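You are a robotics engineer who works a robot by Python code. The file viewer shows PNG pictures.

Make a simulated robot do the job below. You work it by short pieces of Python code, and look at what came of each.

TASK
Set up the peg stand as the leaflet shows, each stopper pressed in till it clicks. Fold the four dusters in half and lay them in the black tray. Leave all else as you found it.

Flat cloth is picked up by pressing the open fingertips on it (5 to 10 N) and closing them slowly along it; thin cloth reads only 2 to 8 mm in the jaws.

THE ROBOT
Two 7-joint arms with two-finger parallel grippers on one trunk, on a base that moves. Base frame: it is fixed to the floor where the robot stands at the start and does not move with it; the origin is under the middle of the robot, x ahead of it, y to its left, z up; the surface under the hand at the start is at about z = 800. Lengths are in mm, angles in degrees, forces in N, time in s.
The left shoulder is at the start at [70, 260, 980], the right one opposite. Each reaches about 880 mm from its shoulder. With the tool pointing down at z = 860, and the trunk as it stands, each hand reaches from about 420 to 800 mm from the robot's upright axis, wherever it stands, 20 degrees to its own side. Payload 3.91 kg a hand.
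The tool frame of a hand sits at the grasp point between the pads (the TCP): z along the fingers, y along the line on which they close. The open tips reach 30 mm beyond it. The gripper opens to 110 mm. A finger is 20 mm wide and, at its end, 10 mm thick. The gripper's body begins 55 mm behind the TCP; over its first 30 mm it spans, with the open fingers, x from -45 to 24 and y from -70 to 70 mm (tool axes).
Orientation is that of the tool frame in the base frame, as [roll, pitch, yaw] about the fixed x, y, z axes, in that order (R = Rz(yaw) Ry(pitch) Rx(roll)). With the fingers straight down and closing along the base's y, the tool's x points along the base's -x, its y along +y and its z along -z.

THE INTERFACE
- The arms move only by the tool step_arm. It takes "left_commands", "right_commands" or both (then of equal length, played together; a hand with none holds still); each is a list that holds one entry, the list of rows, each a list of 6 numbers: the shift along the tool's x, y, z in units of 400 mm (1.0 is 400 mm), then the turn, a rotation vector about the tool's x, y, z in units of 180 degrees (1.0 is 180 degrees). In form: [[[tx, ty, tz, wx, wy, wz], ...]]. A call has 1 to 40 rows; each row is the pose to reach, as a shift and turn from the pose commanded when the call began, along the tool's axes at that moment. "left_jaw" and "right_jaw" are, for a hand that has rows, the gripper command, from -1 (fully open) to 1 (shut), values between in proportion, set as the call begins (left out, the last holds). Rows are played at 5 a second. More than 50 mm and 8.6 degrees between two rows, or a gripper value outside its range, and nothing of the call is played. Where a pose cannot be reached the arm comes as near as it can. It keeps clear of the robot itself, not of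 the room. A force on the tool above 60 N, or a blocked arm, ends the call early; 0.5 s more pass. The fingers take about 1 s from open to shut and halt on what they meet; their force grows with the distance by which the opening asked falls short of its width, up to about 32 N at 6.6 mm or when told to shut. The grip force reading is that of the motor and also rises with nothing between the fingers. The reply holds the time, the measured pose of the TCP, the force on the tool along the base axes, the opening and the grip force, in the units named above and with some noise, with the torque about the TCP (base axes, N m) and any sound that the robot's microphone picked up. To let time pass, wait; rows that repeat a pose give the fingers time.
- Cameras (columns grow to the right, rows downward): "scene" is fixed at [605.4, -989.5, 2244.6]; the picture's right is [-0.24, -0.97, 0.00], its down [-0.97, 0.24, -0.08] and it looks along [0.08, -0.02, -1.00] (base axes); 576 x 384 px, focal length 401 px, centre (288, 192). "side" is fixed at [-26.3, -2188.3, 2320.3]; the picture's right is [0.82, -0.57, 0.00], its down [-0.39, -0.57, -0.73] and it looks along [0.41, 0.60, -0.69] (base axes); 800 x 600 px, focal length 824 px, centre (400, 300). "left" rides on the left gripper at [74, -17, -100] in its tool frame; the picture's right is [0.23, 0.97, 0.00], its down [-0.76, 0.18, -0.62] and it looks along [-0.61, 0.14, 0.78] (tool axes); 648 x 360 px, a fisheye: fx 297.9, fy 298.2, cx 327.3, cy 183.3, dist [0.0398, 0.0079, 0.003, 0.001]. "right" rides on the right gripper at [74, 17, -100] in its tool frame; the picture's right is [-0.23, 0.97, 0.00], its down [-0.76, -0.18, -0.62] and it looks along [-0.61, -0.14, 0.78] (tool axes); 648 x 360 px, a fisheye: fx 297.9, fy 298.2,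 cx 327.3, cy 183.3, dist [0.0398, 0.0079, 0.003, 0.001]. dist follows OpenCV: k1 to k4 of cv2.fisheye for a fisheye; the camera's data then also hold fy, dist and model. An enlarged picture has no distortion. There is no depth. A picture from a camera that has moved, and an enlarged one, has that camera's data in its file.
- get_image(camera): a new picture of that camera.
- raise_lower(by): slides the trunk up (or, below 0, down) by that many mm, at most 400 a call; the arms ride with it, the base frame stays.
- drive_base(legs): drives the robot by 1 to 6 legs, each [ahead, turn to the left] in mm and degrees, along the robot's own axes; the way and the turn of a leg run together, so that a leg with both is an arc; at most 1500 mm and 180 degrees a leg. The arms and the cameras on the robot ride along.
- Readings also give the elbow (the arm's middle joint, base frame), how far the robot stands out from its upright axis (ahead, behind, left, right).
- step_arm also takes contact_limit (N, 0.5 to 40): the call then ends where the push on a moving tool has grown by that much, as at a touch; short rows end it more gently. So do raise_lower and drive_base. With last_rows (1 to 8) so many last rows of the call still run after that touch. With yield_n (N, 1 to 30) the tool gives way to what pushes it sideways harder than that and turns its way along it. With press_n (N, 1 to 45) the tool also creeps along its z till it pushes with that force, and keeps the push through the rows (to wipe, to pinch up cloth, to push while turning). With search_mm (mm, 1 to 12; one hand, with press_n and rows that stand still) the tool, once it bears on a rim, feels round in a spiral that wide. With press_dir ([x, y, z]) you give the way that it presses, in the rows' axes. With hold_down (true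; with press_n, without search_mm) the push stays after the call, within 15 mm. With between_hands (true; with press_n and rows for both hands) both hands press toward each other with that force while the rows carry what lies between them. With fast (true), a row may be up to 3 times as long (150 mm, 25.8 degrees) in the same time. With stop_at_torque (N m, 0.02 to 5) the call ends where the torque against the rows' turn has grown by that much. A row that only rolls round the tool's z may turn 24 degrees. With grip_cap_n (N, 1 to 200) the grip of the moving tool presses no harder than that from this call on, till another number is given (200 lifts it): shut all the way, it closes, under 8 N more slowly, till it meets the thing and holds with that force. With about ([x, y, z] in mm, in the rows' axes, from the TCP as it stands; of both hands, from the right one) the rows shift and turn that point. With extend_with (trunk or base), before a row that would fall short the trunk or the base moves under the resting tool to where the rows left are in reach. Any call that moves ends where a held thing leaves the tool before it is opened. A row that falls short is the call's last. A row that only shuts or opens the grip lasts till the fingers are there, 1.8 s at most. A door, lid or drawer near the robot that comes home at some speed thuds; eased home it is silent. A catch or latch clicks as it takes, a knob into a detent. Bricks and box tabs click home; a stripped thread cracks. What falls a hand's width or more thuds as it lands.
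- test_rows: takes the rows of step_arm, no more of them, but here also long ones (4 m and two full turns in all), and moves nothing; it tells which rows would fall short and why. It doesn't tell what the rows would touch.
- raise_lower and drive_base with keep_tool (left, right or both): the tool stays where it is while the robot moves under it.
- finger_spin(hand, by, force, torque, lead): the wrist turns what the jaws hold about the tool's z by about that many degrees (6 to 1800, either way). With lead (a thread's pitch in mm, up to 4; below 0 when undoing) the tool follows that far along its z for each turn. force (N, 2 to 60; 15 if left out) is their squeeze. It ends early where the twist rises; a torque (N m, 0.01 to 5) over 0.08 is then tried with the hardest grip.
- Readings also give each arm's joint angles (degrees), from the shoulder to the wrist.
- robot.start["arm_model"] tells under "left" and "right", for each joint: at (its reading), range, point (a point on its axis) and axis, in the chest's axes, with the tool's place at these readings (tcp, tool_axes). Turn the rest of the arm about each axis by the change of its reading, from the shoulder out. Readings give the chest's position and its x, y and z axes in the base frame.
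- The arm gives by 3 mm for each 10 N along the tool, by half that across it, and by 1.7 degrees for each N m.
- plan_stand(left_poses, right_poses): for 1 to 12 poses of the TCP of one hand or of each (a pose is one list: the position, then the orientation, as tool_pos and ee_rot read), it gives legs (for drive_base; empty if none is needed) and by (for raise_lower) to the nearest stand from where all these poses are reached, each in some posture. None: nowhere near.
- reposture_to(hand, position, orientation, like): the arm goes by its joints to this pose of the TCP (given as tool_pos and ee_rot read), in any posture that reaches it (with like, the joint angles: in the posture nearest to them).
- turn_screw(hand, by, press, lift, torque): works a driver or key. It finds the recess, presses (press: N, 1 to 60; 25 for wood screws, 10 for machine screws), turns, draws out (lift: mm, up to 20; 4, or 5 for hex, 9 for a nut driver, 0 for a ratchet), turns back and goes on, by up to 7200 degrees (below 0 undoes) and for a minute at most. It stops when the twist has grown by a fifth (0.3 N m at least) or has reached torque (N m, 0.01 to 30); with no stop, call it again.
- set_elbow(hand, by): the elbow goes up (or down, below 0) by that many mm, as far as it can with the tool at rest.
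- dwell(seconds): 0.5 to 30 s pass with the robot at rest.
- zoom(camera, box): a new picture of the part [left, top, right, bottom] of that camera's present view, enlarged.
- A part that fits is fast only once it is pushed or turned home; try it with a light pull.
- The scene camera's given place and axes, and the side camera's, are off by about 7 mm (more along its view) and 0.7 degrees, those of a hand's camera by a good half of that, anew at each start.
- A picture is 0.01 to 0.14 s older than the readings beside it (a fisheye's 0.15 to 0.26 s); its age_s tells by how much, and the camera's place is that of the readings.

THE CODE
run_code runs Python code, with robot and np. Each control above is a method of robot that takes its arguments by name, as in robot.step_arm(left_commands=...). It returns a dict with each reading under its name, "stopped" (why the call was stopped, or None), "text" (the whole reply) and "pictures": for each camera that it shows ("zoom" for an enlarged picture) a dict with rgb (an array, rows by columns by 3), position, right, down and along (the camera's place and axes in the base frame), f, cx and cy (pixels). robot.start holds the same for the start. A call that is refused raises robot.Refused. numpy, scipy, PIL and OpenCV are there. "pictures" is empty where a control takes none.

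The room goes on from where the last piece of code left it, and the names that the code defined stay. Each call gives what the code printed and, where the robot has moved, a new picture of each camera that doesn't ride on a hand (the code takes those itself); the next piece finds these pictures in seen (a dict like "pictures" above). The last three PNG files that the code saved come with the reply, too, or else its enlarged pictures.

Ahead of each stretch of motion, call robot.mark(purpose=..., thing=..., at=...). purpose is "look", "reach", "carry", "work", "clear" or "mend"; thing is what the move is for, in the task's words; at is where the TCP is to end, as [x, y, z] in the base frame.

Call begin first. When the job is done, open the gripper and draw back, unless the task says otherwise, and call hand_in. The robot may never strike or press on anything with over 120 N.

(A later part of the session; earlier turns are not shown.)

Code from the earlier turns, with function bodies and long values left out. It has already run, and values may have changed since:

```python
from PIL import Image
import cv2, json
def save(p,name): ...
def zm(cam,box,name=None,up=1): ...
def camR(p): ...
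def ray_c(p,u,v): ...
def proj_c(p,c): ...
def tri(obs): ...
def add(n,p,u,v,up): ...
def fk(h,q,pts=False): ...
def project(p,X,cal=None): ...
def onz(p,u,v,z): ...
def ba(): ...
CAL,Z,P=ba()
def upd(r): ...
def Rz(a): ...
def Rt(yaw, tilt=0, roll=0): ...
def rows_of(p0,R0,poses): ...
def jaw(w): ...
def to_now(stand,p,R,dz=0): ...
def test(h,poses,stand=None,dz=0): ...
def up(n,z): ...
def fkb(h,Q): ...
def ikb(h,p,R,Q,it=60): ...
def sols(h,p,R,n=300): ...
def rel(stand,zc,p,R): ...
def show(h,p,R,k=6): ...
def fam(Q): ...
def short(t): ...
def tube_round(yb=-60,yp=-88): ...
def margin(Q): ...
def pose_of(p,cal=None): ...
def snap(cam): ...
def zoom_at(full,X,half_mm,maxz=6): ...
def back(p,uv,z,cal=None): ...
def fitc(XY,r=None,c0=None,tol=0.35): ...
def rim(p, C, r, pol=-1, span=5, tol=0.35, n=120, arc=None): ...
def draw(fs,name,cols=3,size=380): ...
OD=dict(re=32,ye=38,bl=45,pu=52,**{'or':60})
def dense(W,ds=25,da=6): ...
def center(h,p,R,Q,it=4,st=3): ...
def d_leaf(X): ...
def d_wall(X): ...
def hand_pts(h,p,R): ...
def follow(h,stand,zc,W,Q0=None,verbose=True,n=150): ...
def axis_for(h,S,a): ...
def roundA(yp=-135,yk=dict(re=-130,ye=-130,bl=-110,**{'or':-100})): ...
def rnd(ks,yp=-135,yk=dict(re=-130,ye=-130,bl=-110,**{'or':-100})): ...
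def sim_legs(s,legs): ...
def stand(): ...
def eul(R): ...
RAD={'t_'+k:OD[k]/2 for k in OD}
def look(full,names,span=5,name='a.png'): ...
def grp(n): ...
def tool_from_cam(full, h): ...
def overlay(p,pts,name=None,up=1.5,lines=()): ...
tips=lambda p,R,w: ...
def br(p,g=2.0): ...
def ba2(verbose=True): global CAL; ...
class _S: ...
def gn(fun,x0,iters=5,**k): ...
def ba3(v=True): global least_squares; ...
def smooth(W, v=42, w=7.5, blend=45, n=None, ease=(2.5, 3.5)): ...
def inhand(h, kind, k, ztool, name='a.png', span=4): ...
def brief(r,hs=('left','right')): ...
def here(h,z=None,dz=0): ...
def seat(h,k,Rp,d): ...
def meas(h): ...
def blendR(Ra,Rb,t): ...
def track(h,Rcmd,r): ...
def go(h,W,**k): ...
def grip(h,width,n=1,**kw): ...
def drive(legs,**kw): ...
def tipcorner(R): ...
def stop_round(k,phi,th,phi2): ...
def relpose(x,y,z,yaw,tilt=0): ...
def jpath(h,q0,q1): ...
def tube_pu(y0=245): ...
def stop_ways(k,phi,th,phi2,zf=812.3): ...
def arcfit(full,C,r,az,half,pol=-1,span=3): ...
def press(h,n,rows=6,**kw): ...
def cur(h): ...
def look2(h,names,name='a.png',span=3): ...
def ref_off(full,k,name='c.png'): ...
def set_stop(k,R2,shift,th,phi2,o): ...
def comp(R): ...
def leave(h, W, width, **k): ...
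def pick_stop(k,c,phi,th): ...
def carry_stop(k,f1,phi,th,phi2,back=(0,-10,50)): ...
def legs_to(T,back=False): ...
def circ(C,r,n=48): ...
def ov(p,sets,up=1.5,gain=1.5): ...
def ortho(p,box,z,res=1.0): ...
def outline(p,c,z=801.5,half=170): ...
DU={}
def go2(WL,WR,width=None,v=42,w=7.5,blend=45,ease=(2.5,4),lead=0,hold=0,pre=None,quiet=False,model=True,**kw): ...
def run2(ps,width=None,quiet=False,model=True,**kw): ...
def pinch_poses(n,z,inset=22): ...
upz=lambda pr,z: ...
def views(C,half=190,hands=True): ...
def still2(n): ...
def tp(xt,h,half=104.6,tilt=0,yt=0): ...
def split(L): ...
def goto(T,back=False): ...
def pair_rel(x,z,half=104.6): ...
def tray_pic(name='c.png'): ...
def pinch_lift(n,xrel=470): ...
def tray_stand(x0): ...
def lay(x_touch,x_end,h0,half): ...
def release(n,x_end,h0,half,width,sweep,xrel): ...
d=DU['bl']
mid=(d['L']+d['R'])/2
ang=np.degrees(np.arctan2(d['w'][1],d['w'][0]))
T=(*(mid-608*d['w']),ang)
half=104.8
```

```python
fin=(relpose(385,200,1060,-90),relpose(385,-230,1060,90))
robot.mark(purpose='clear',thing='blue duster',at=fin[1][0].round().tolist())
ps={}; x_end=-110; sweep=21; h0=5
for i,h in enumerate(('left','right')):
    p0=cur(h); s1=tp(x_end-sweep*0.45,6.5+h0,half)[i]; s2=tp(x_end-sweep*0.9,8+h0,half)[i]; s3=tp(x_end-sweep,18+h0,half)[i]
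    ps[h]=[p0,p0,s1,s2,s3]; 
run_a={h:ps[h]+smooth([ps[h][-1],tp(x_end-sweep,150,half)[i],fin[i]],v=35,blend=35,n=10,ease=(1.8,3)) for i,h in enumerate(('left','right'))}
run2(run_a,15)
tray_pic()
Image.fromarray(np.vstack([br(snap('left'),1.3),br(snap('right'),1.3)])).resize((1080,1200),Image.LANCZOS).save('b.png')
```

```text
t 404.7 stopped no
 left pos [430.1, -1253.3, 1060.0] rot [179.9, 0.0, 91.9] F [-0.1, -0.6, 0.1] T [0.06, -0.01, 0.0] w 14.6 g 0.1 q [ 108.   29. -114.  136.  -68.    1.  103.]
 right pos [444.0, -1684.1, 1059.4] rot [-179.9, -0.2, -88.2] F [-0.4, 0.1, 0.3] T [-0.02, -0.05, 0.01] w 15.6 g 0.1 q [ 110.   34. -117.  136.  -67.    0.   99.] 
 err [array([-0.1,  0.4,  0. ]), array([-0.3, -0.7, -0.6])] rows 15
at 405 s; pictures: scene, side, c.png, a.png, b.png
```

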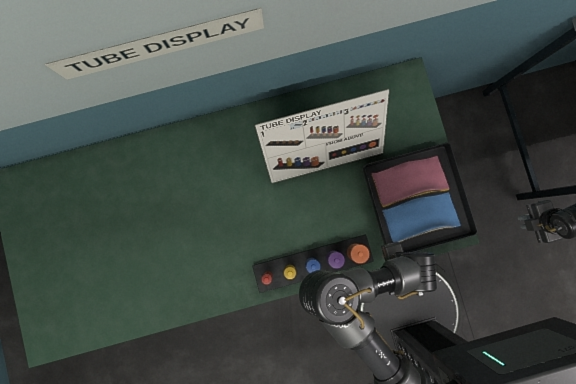

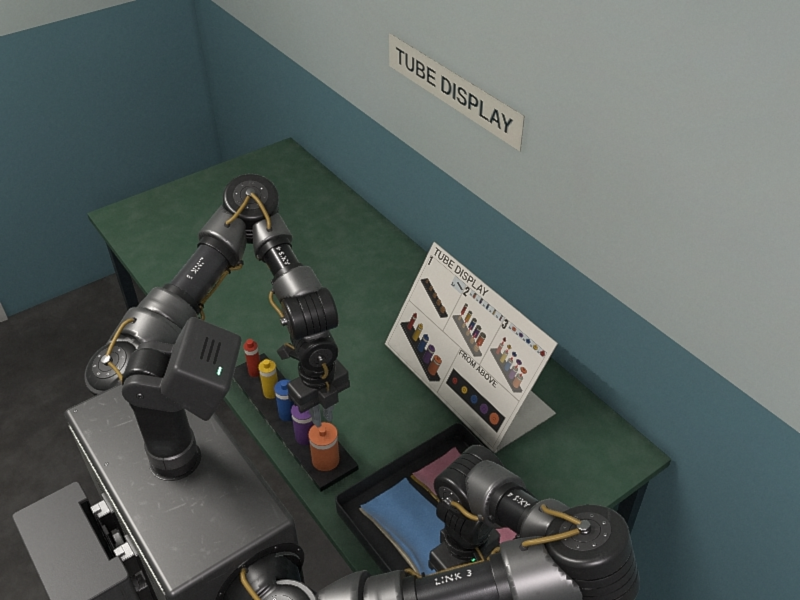

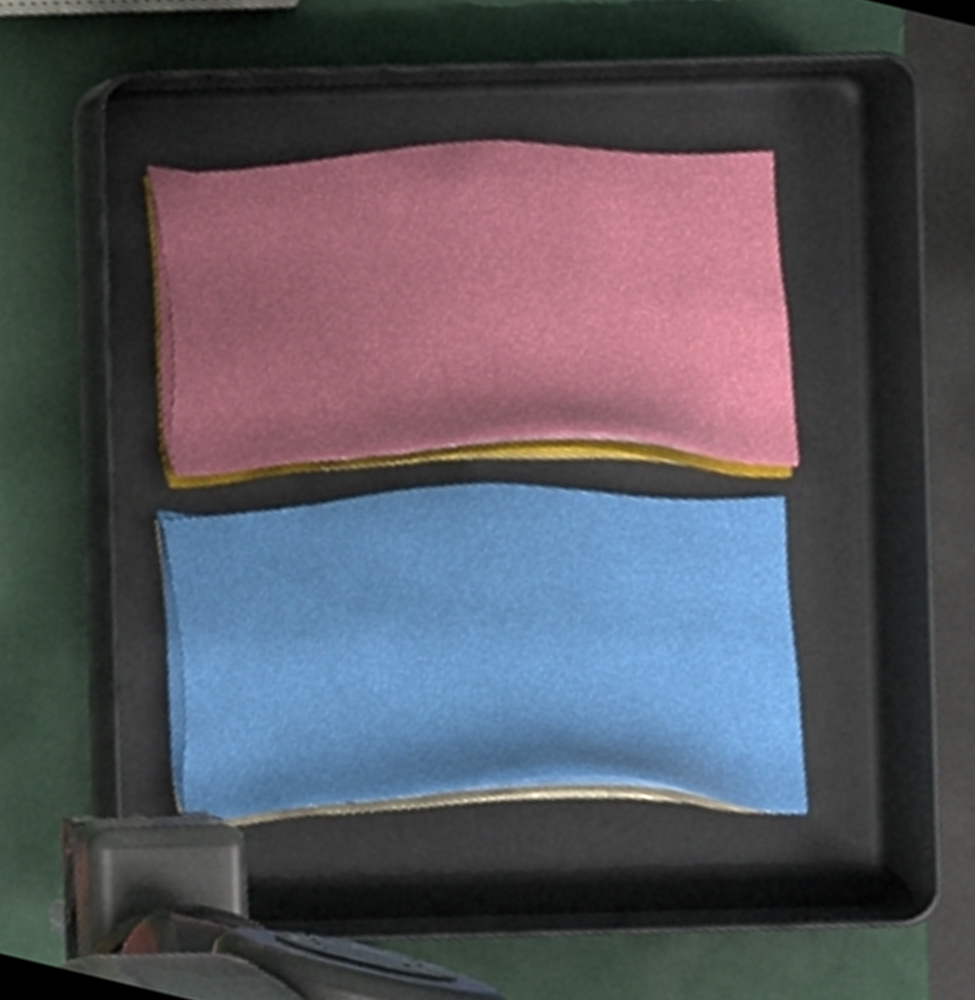

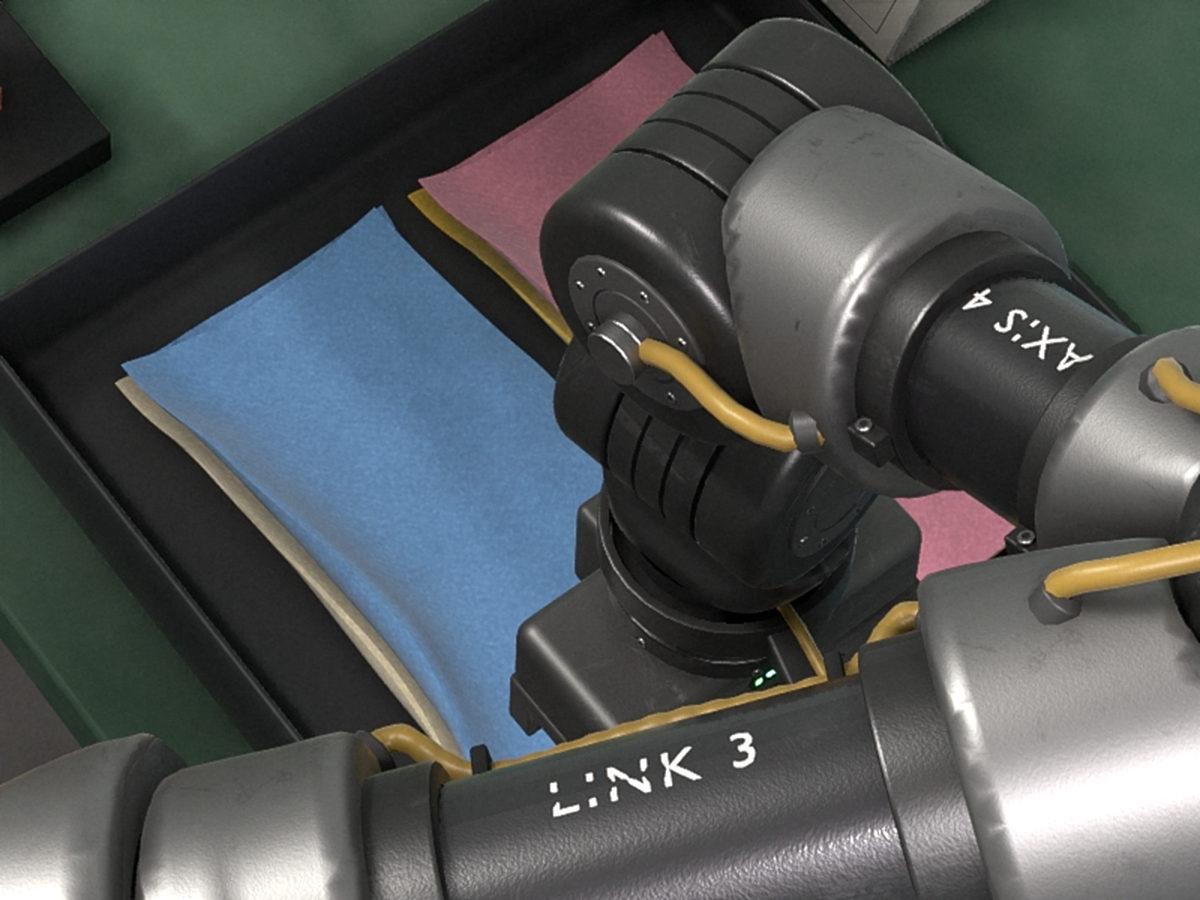

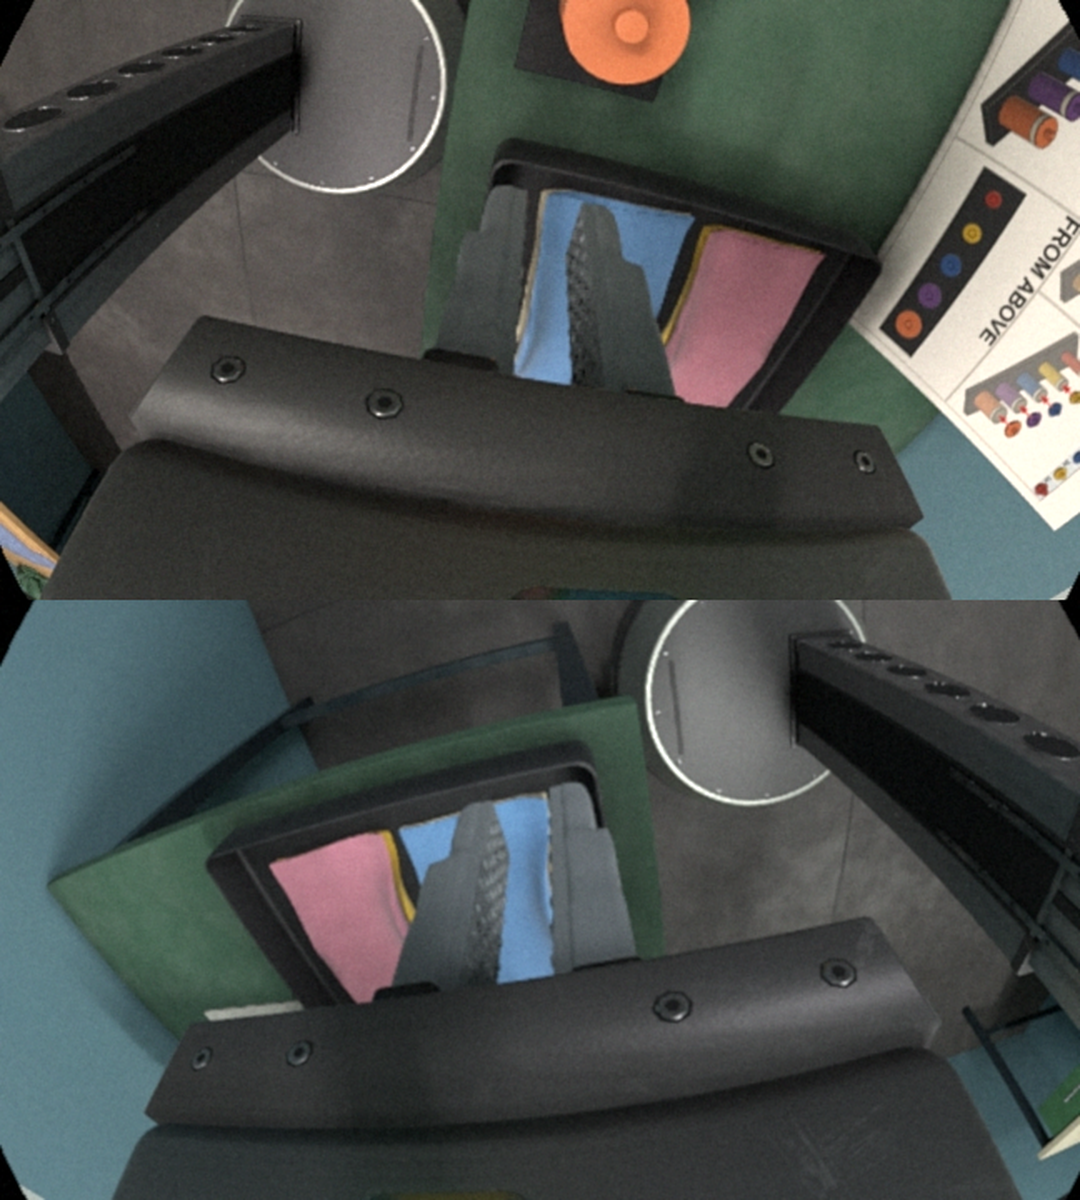

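```python
g=zoom_at(snap('side'),np.array([580,-1465,810.]),170); o_,Rg=pose_of(g)
for nm,(u,v),x in [('blue crease',(385,612),468),('blue crease left',(250,492),461)]:
    dd=Rg@ray_c(g,u/1.5,v/1.5); print(nm,o_+dd*(x-o_[0])/dd[0])
SC=snap('scene'); SD=snap('side'); fs=[]
for k in OD:
    C=np.r_[P['m_'+k][:2],912.0]; out=[]
    for full in(SC,SD):
        z=zoom_at(full,C,50); f=rim(z,C,RAD['f_'+k],0,2,0.3); out.append(f); fs.append(f)
    uv=[project(f['p'],f['C'])[0] for f in out]; A=np.zeros((3,3)); b=np.zeros(3)
    for f,q in zip(out,uv):
        oo,RR=pose_of(f['p']); dv=RR@ray_c(f['p'],*q); M=np.eye(3)-np.outer(dv,dv); A+=M; b+=M@oo
    print(k,'flange',np.linalg.solve(A,b),'peg at start',P['p_'+k][:2],[f['n'] for f in out])
draw(fs[0::2]+fs[1::2],'a.png',5,260)
g=zoom_at(SD,np.array([450,-1040,880.]),150); Image.fromarray(br(g,1.4)).resize((1200,900),Image.LANCZOS).save('b.png')
rr=snap('right'); z=zoom_at(rr,np.array([560,-1490,815.]),110); Image.fromarray(br(z,1.3)).resize((972,972),Image.LANCZOS).save('c.png')
```

```text
blue crease [  468.  -1488.3   841. ]
blue crease left [  461.  -1414.    824.7]
re flange [ 446.3 -878.4  910.6] peg at start [ 446.  -878.6] [92, 80]
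ye flange [ 447.9 -958.3  912.2] peg at start [ 448.1 -958.5] [120, 96]
bl flange [  450.1 -1038.3   911.3] peg at start [  450.3 -1038.4] [76, 78]
pu flange [  452.3 -1118.1   911.4] peg at start [  452.5 -1118.3] [90, 65]
or flange [  453.8 -1198.5   912.4] peg at start [  454.7 -1198.2] [117, 98]
at 405 s; pictures: a.png, b.png, c.png
```

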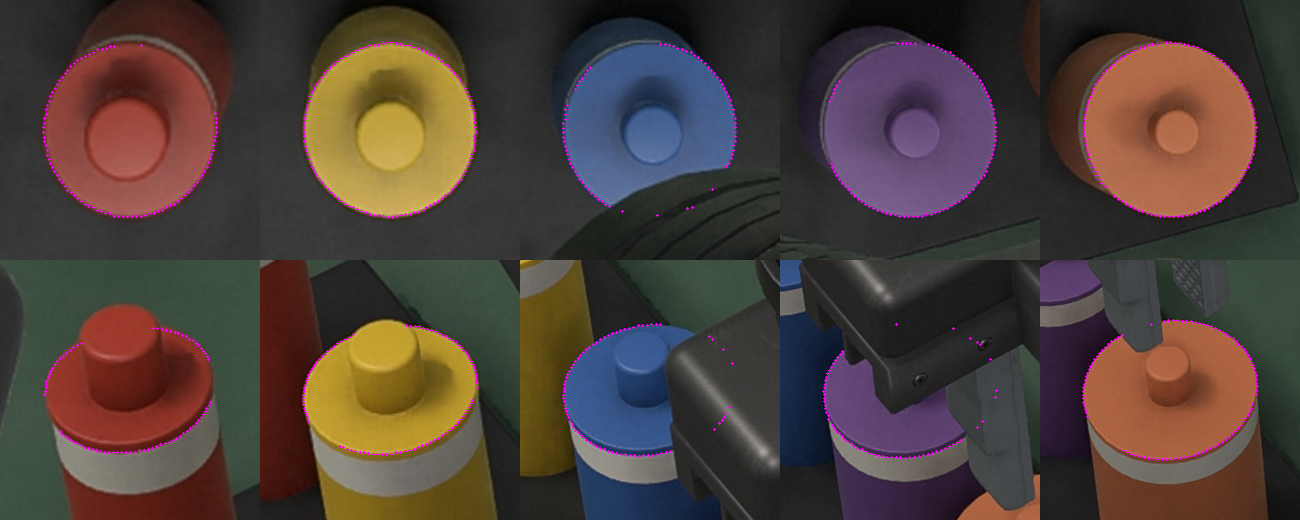

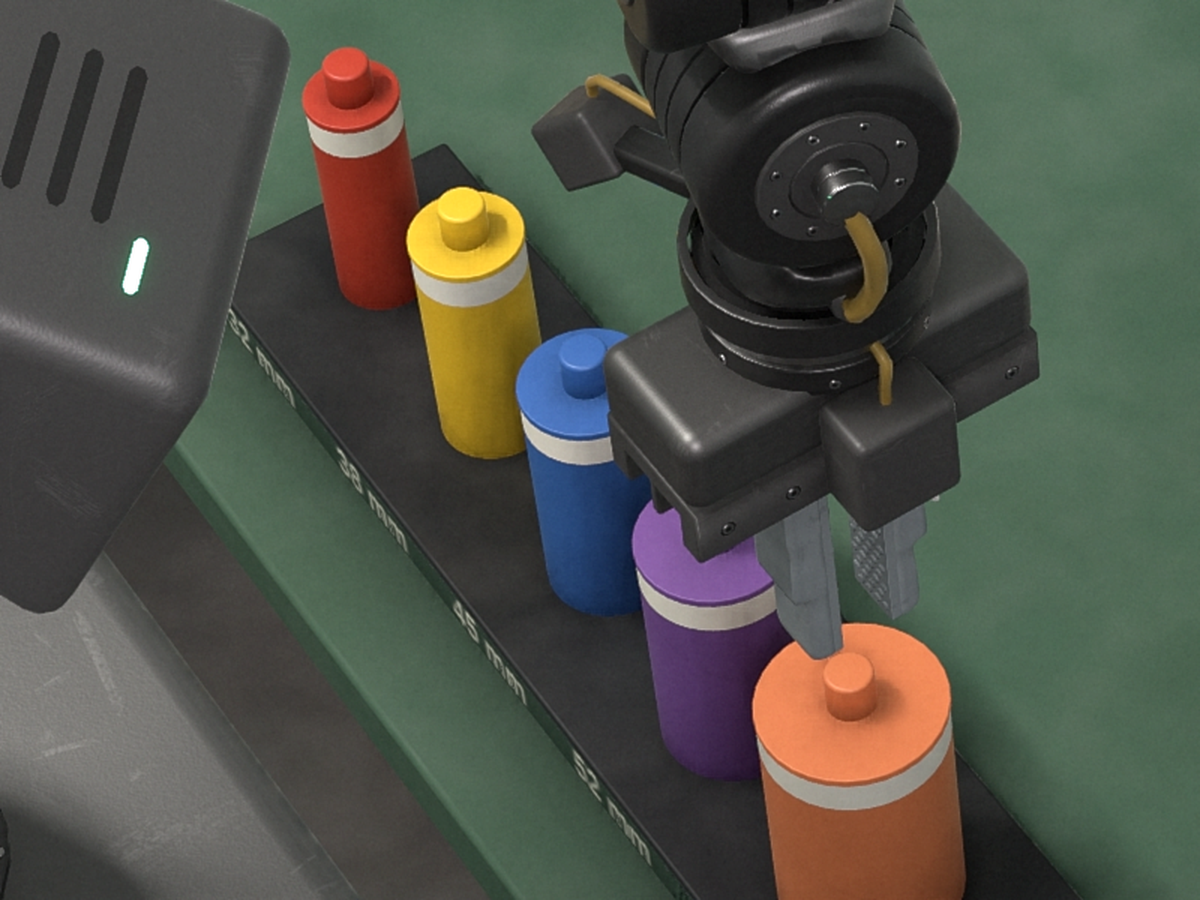

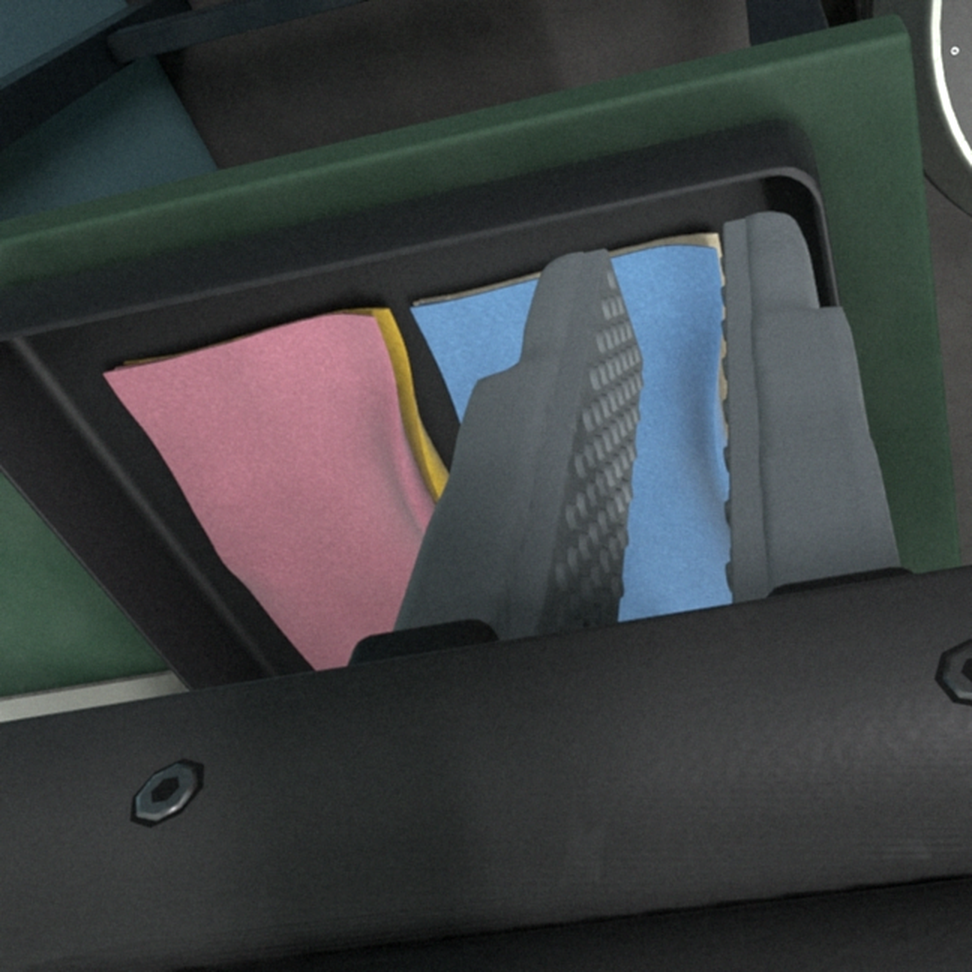

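```python
TZ=zoom_at(SC,np.array([520,-1465,815.]),150); g=zoom_at(SD,np.array([500,-1450,815.]),110)
def edge_x(p,z,ys,x0=440,x1=520):
    im,xs,yy=ortho(p,(x0,x1,ys[0],ys[1]),z,0.25); f=cv2.GaussianBlur(im,(0,0),2).astype(float); m=(f[...,2]>f[...,0]*1.25)&(f[...,2]>35)
    return yy,np.array([xs[np.where(c)[0].max()] if c.any() else np.nan for c in m.T])
zs=np.arange(800,850,1.); D=[]
for z in zs:
    yy,a=edge_x(TZ,z,(-1560,-1340)); _,b=edge_x(g,z,(-1560,-1340)); D.append(a-b)
D=np.abs(np.array(D)); D[np.isnan(D)]=99
print([(int(yy[i]),int(zs[D[:,i].argmin()]),round(D[:,i].min(),1)) for i in range(20,len(yy),60)])
Image.fromarray(br(g,1.4)).resize((1200,900),Image.LANCZOS).save('a.png')
```

```text
[(-1345, 814, np.float64(0.0)), (-1360, 820, np.float64(0.2)), (-1375, 822, np.float64(0.0)), (-1390, 823, np.float64(0.2)), (-1405, 824, np.float64(0.2)), (-1420, 825, np.float64(0.2)), (-1435, 824, np.float64(0.2)), (-1450, 823, np.float64(0.2)), (-1465, 822, np.float64(0.2)), (-1480, 823, np.float64(0.0)), (-1495, 823, np.float64(0.2)), (-1510, 822, np.float64(0.2)), (-1525, 823, np.float64(0.2)), (-1540, 824, np.float64(0.0)), (-1555, 849, np.float64(3.0))]
at 405 s; pictures: a.png
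```

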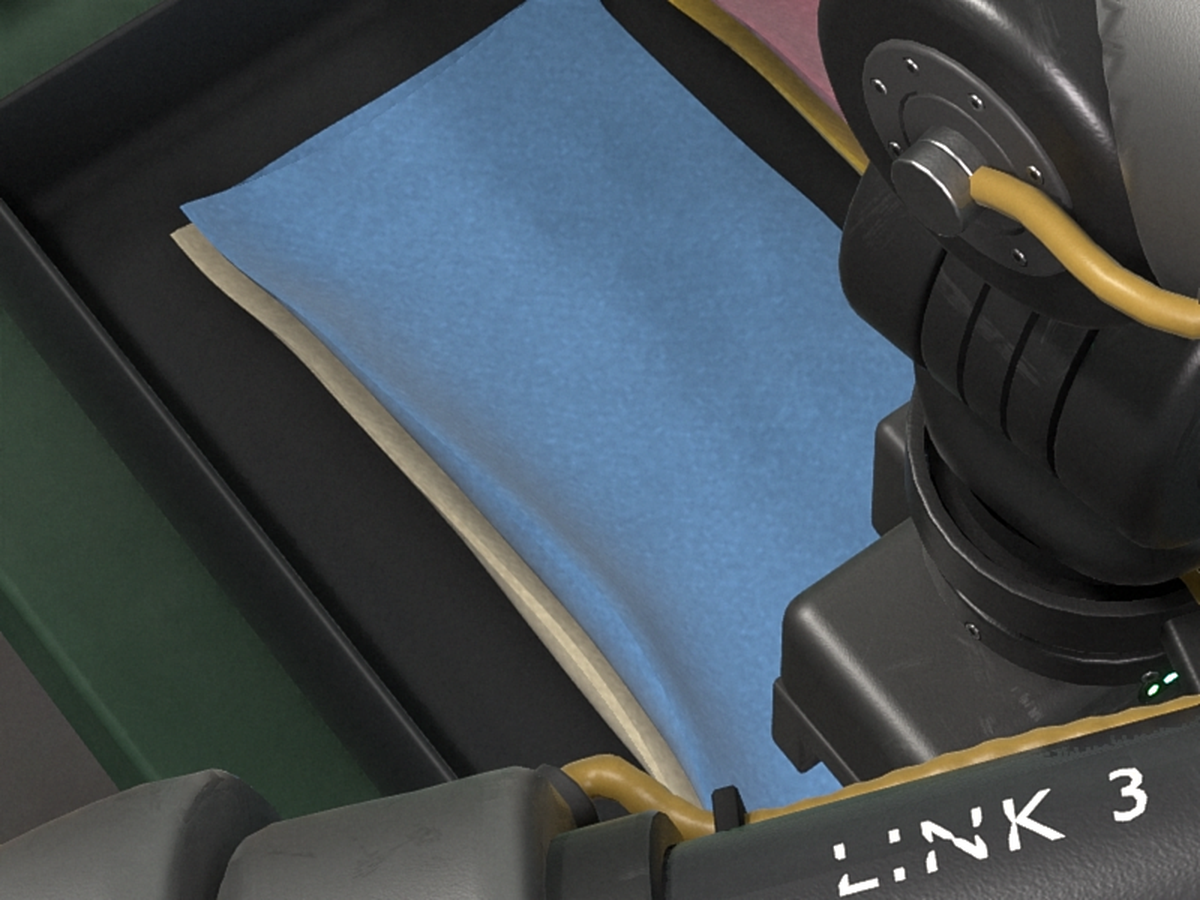

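```python
robot.mark(purpose='clear',thing='dusters and peg stand',at=[245,-1690,1060])
r=upd(robot.step_arm(**still2(1),left_jaw=-1,right_jaw=-1))
r=drive([[-200,0]])
g=zoom_at(snap('scene'),np.array([640,-1250,820.]),380); Image.fromarray(br(g,1.4)).resize((1152,768),Image.LANCZOS).save('a.png')
g=zoom_at(snap('side'),np.array([540,-1250,840.]),330); Image.fromarray(br(g,1.4)).resize((1200,900),Image.LANCZOS).save('b.png')
```

```text
t 408.1 stopped no
 left pos [238.1, -1259.6, 1059.0] rot [180.0, 0.0, 91.9] F [-0.1, -0.7, -0.2] T [0.08, -0.02, 0.01] w 109.8 g 0.1 q [ 108.   29. -114.  135.  -68.    1.  103.]
 right pos [251.8, -1690.0, 1059.3] rot [-180.0, -0.2, -88.2] F [-0.6, 0.2, 0.4] T [-0.04, -0.08, -0.01] w 109.8 g 0.0 q [ 110.   33. -117.  136.  -67.    1.   99.] 
 base [-144.2, -1473.0, 1.7] [-139.6, -1472.5, 1315.8]
at 408 s; pictures: scene, side, a.png, b.png
```

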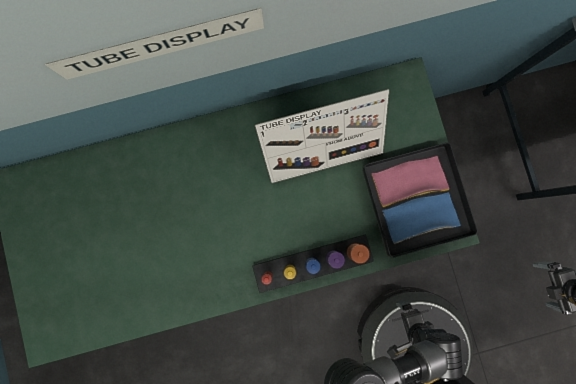

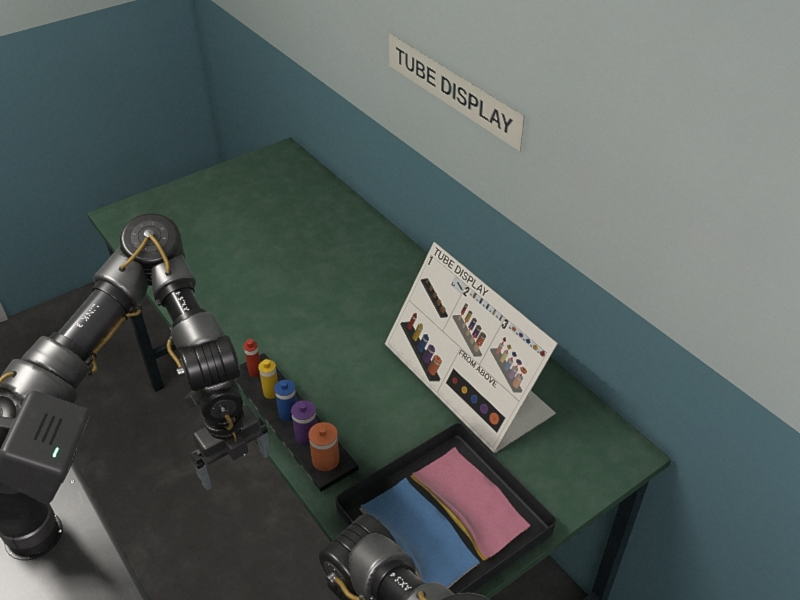

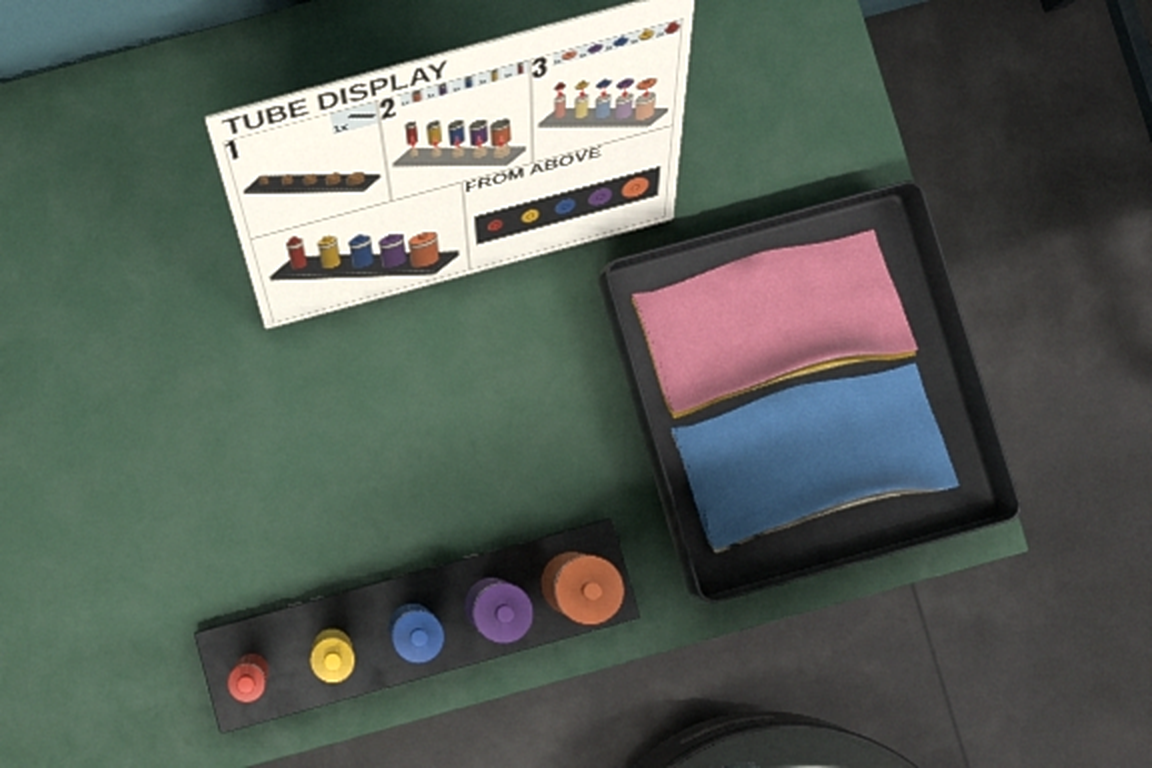

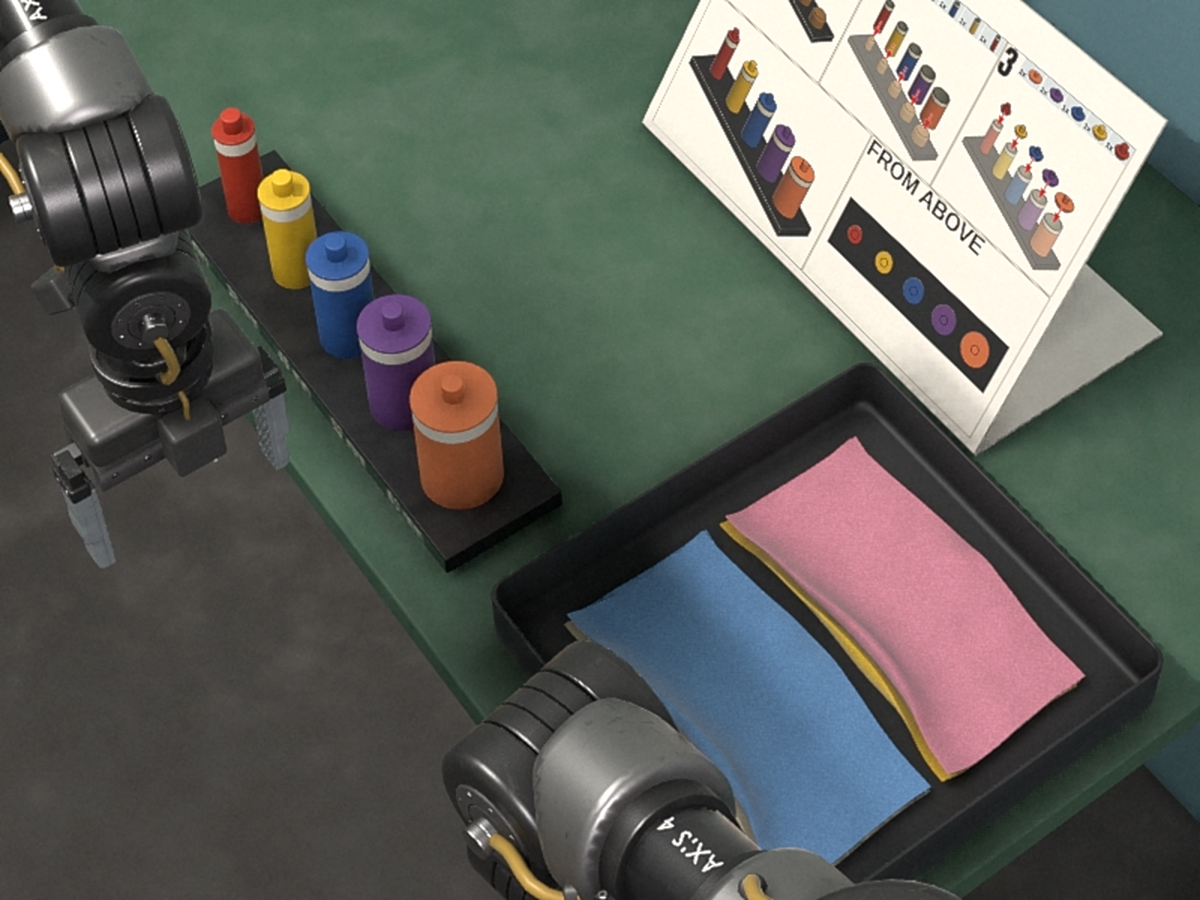

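Request:
hand_in()

```text
Handed in.
```

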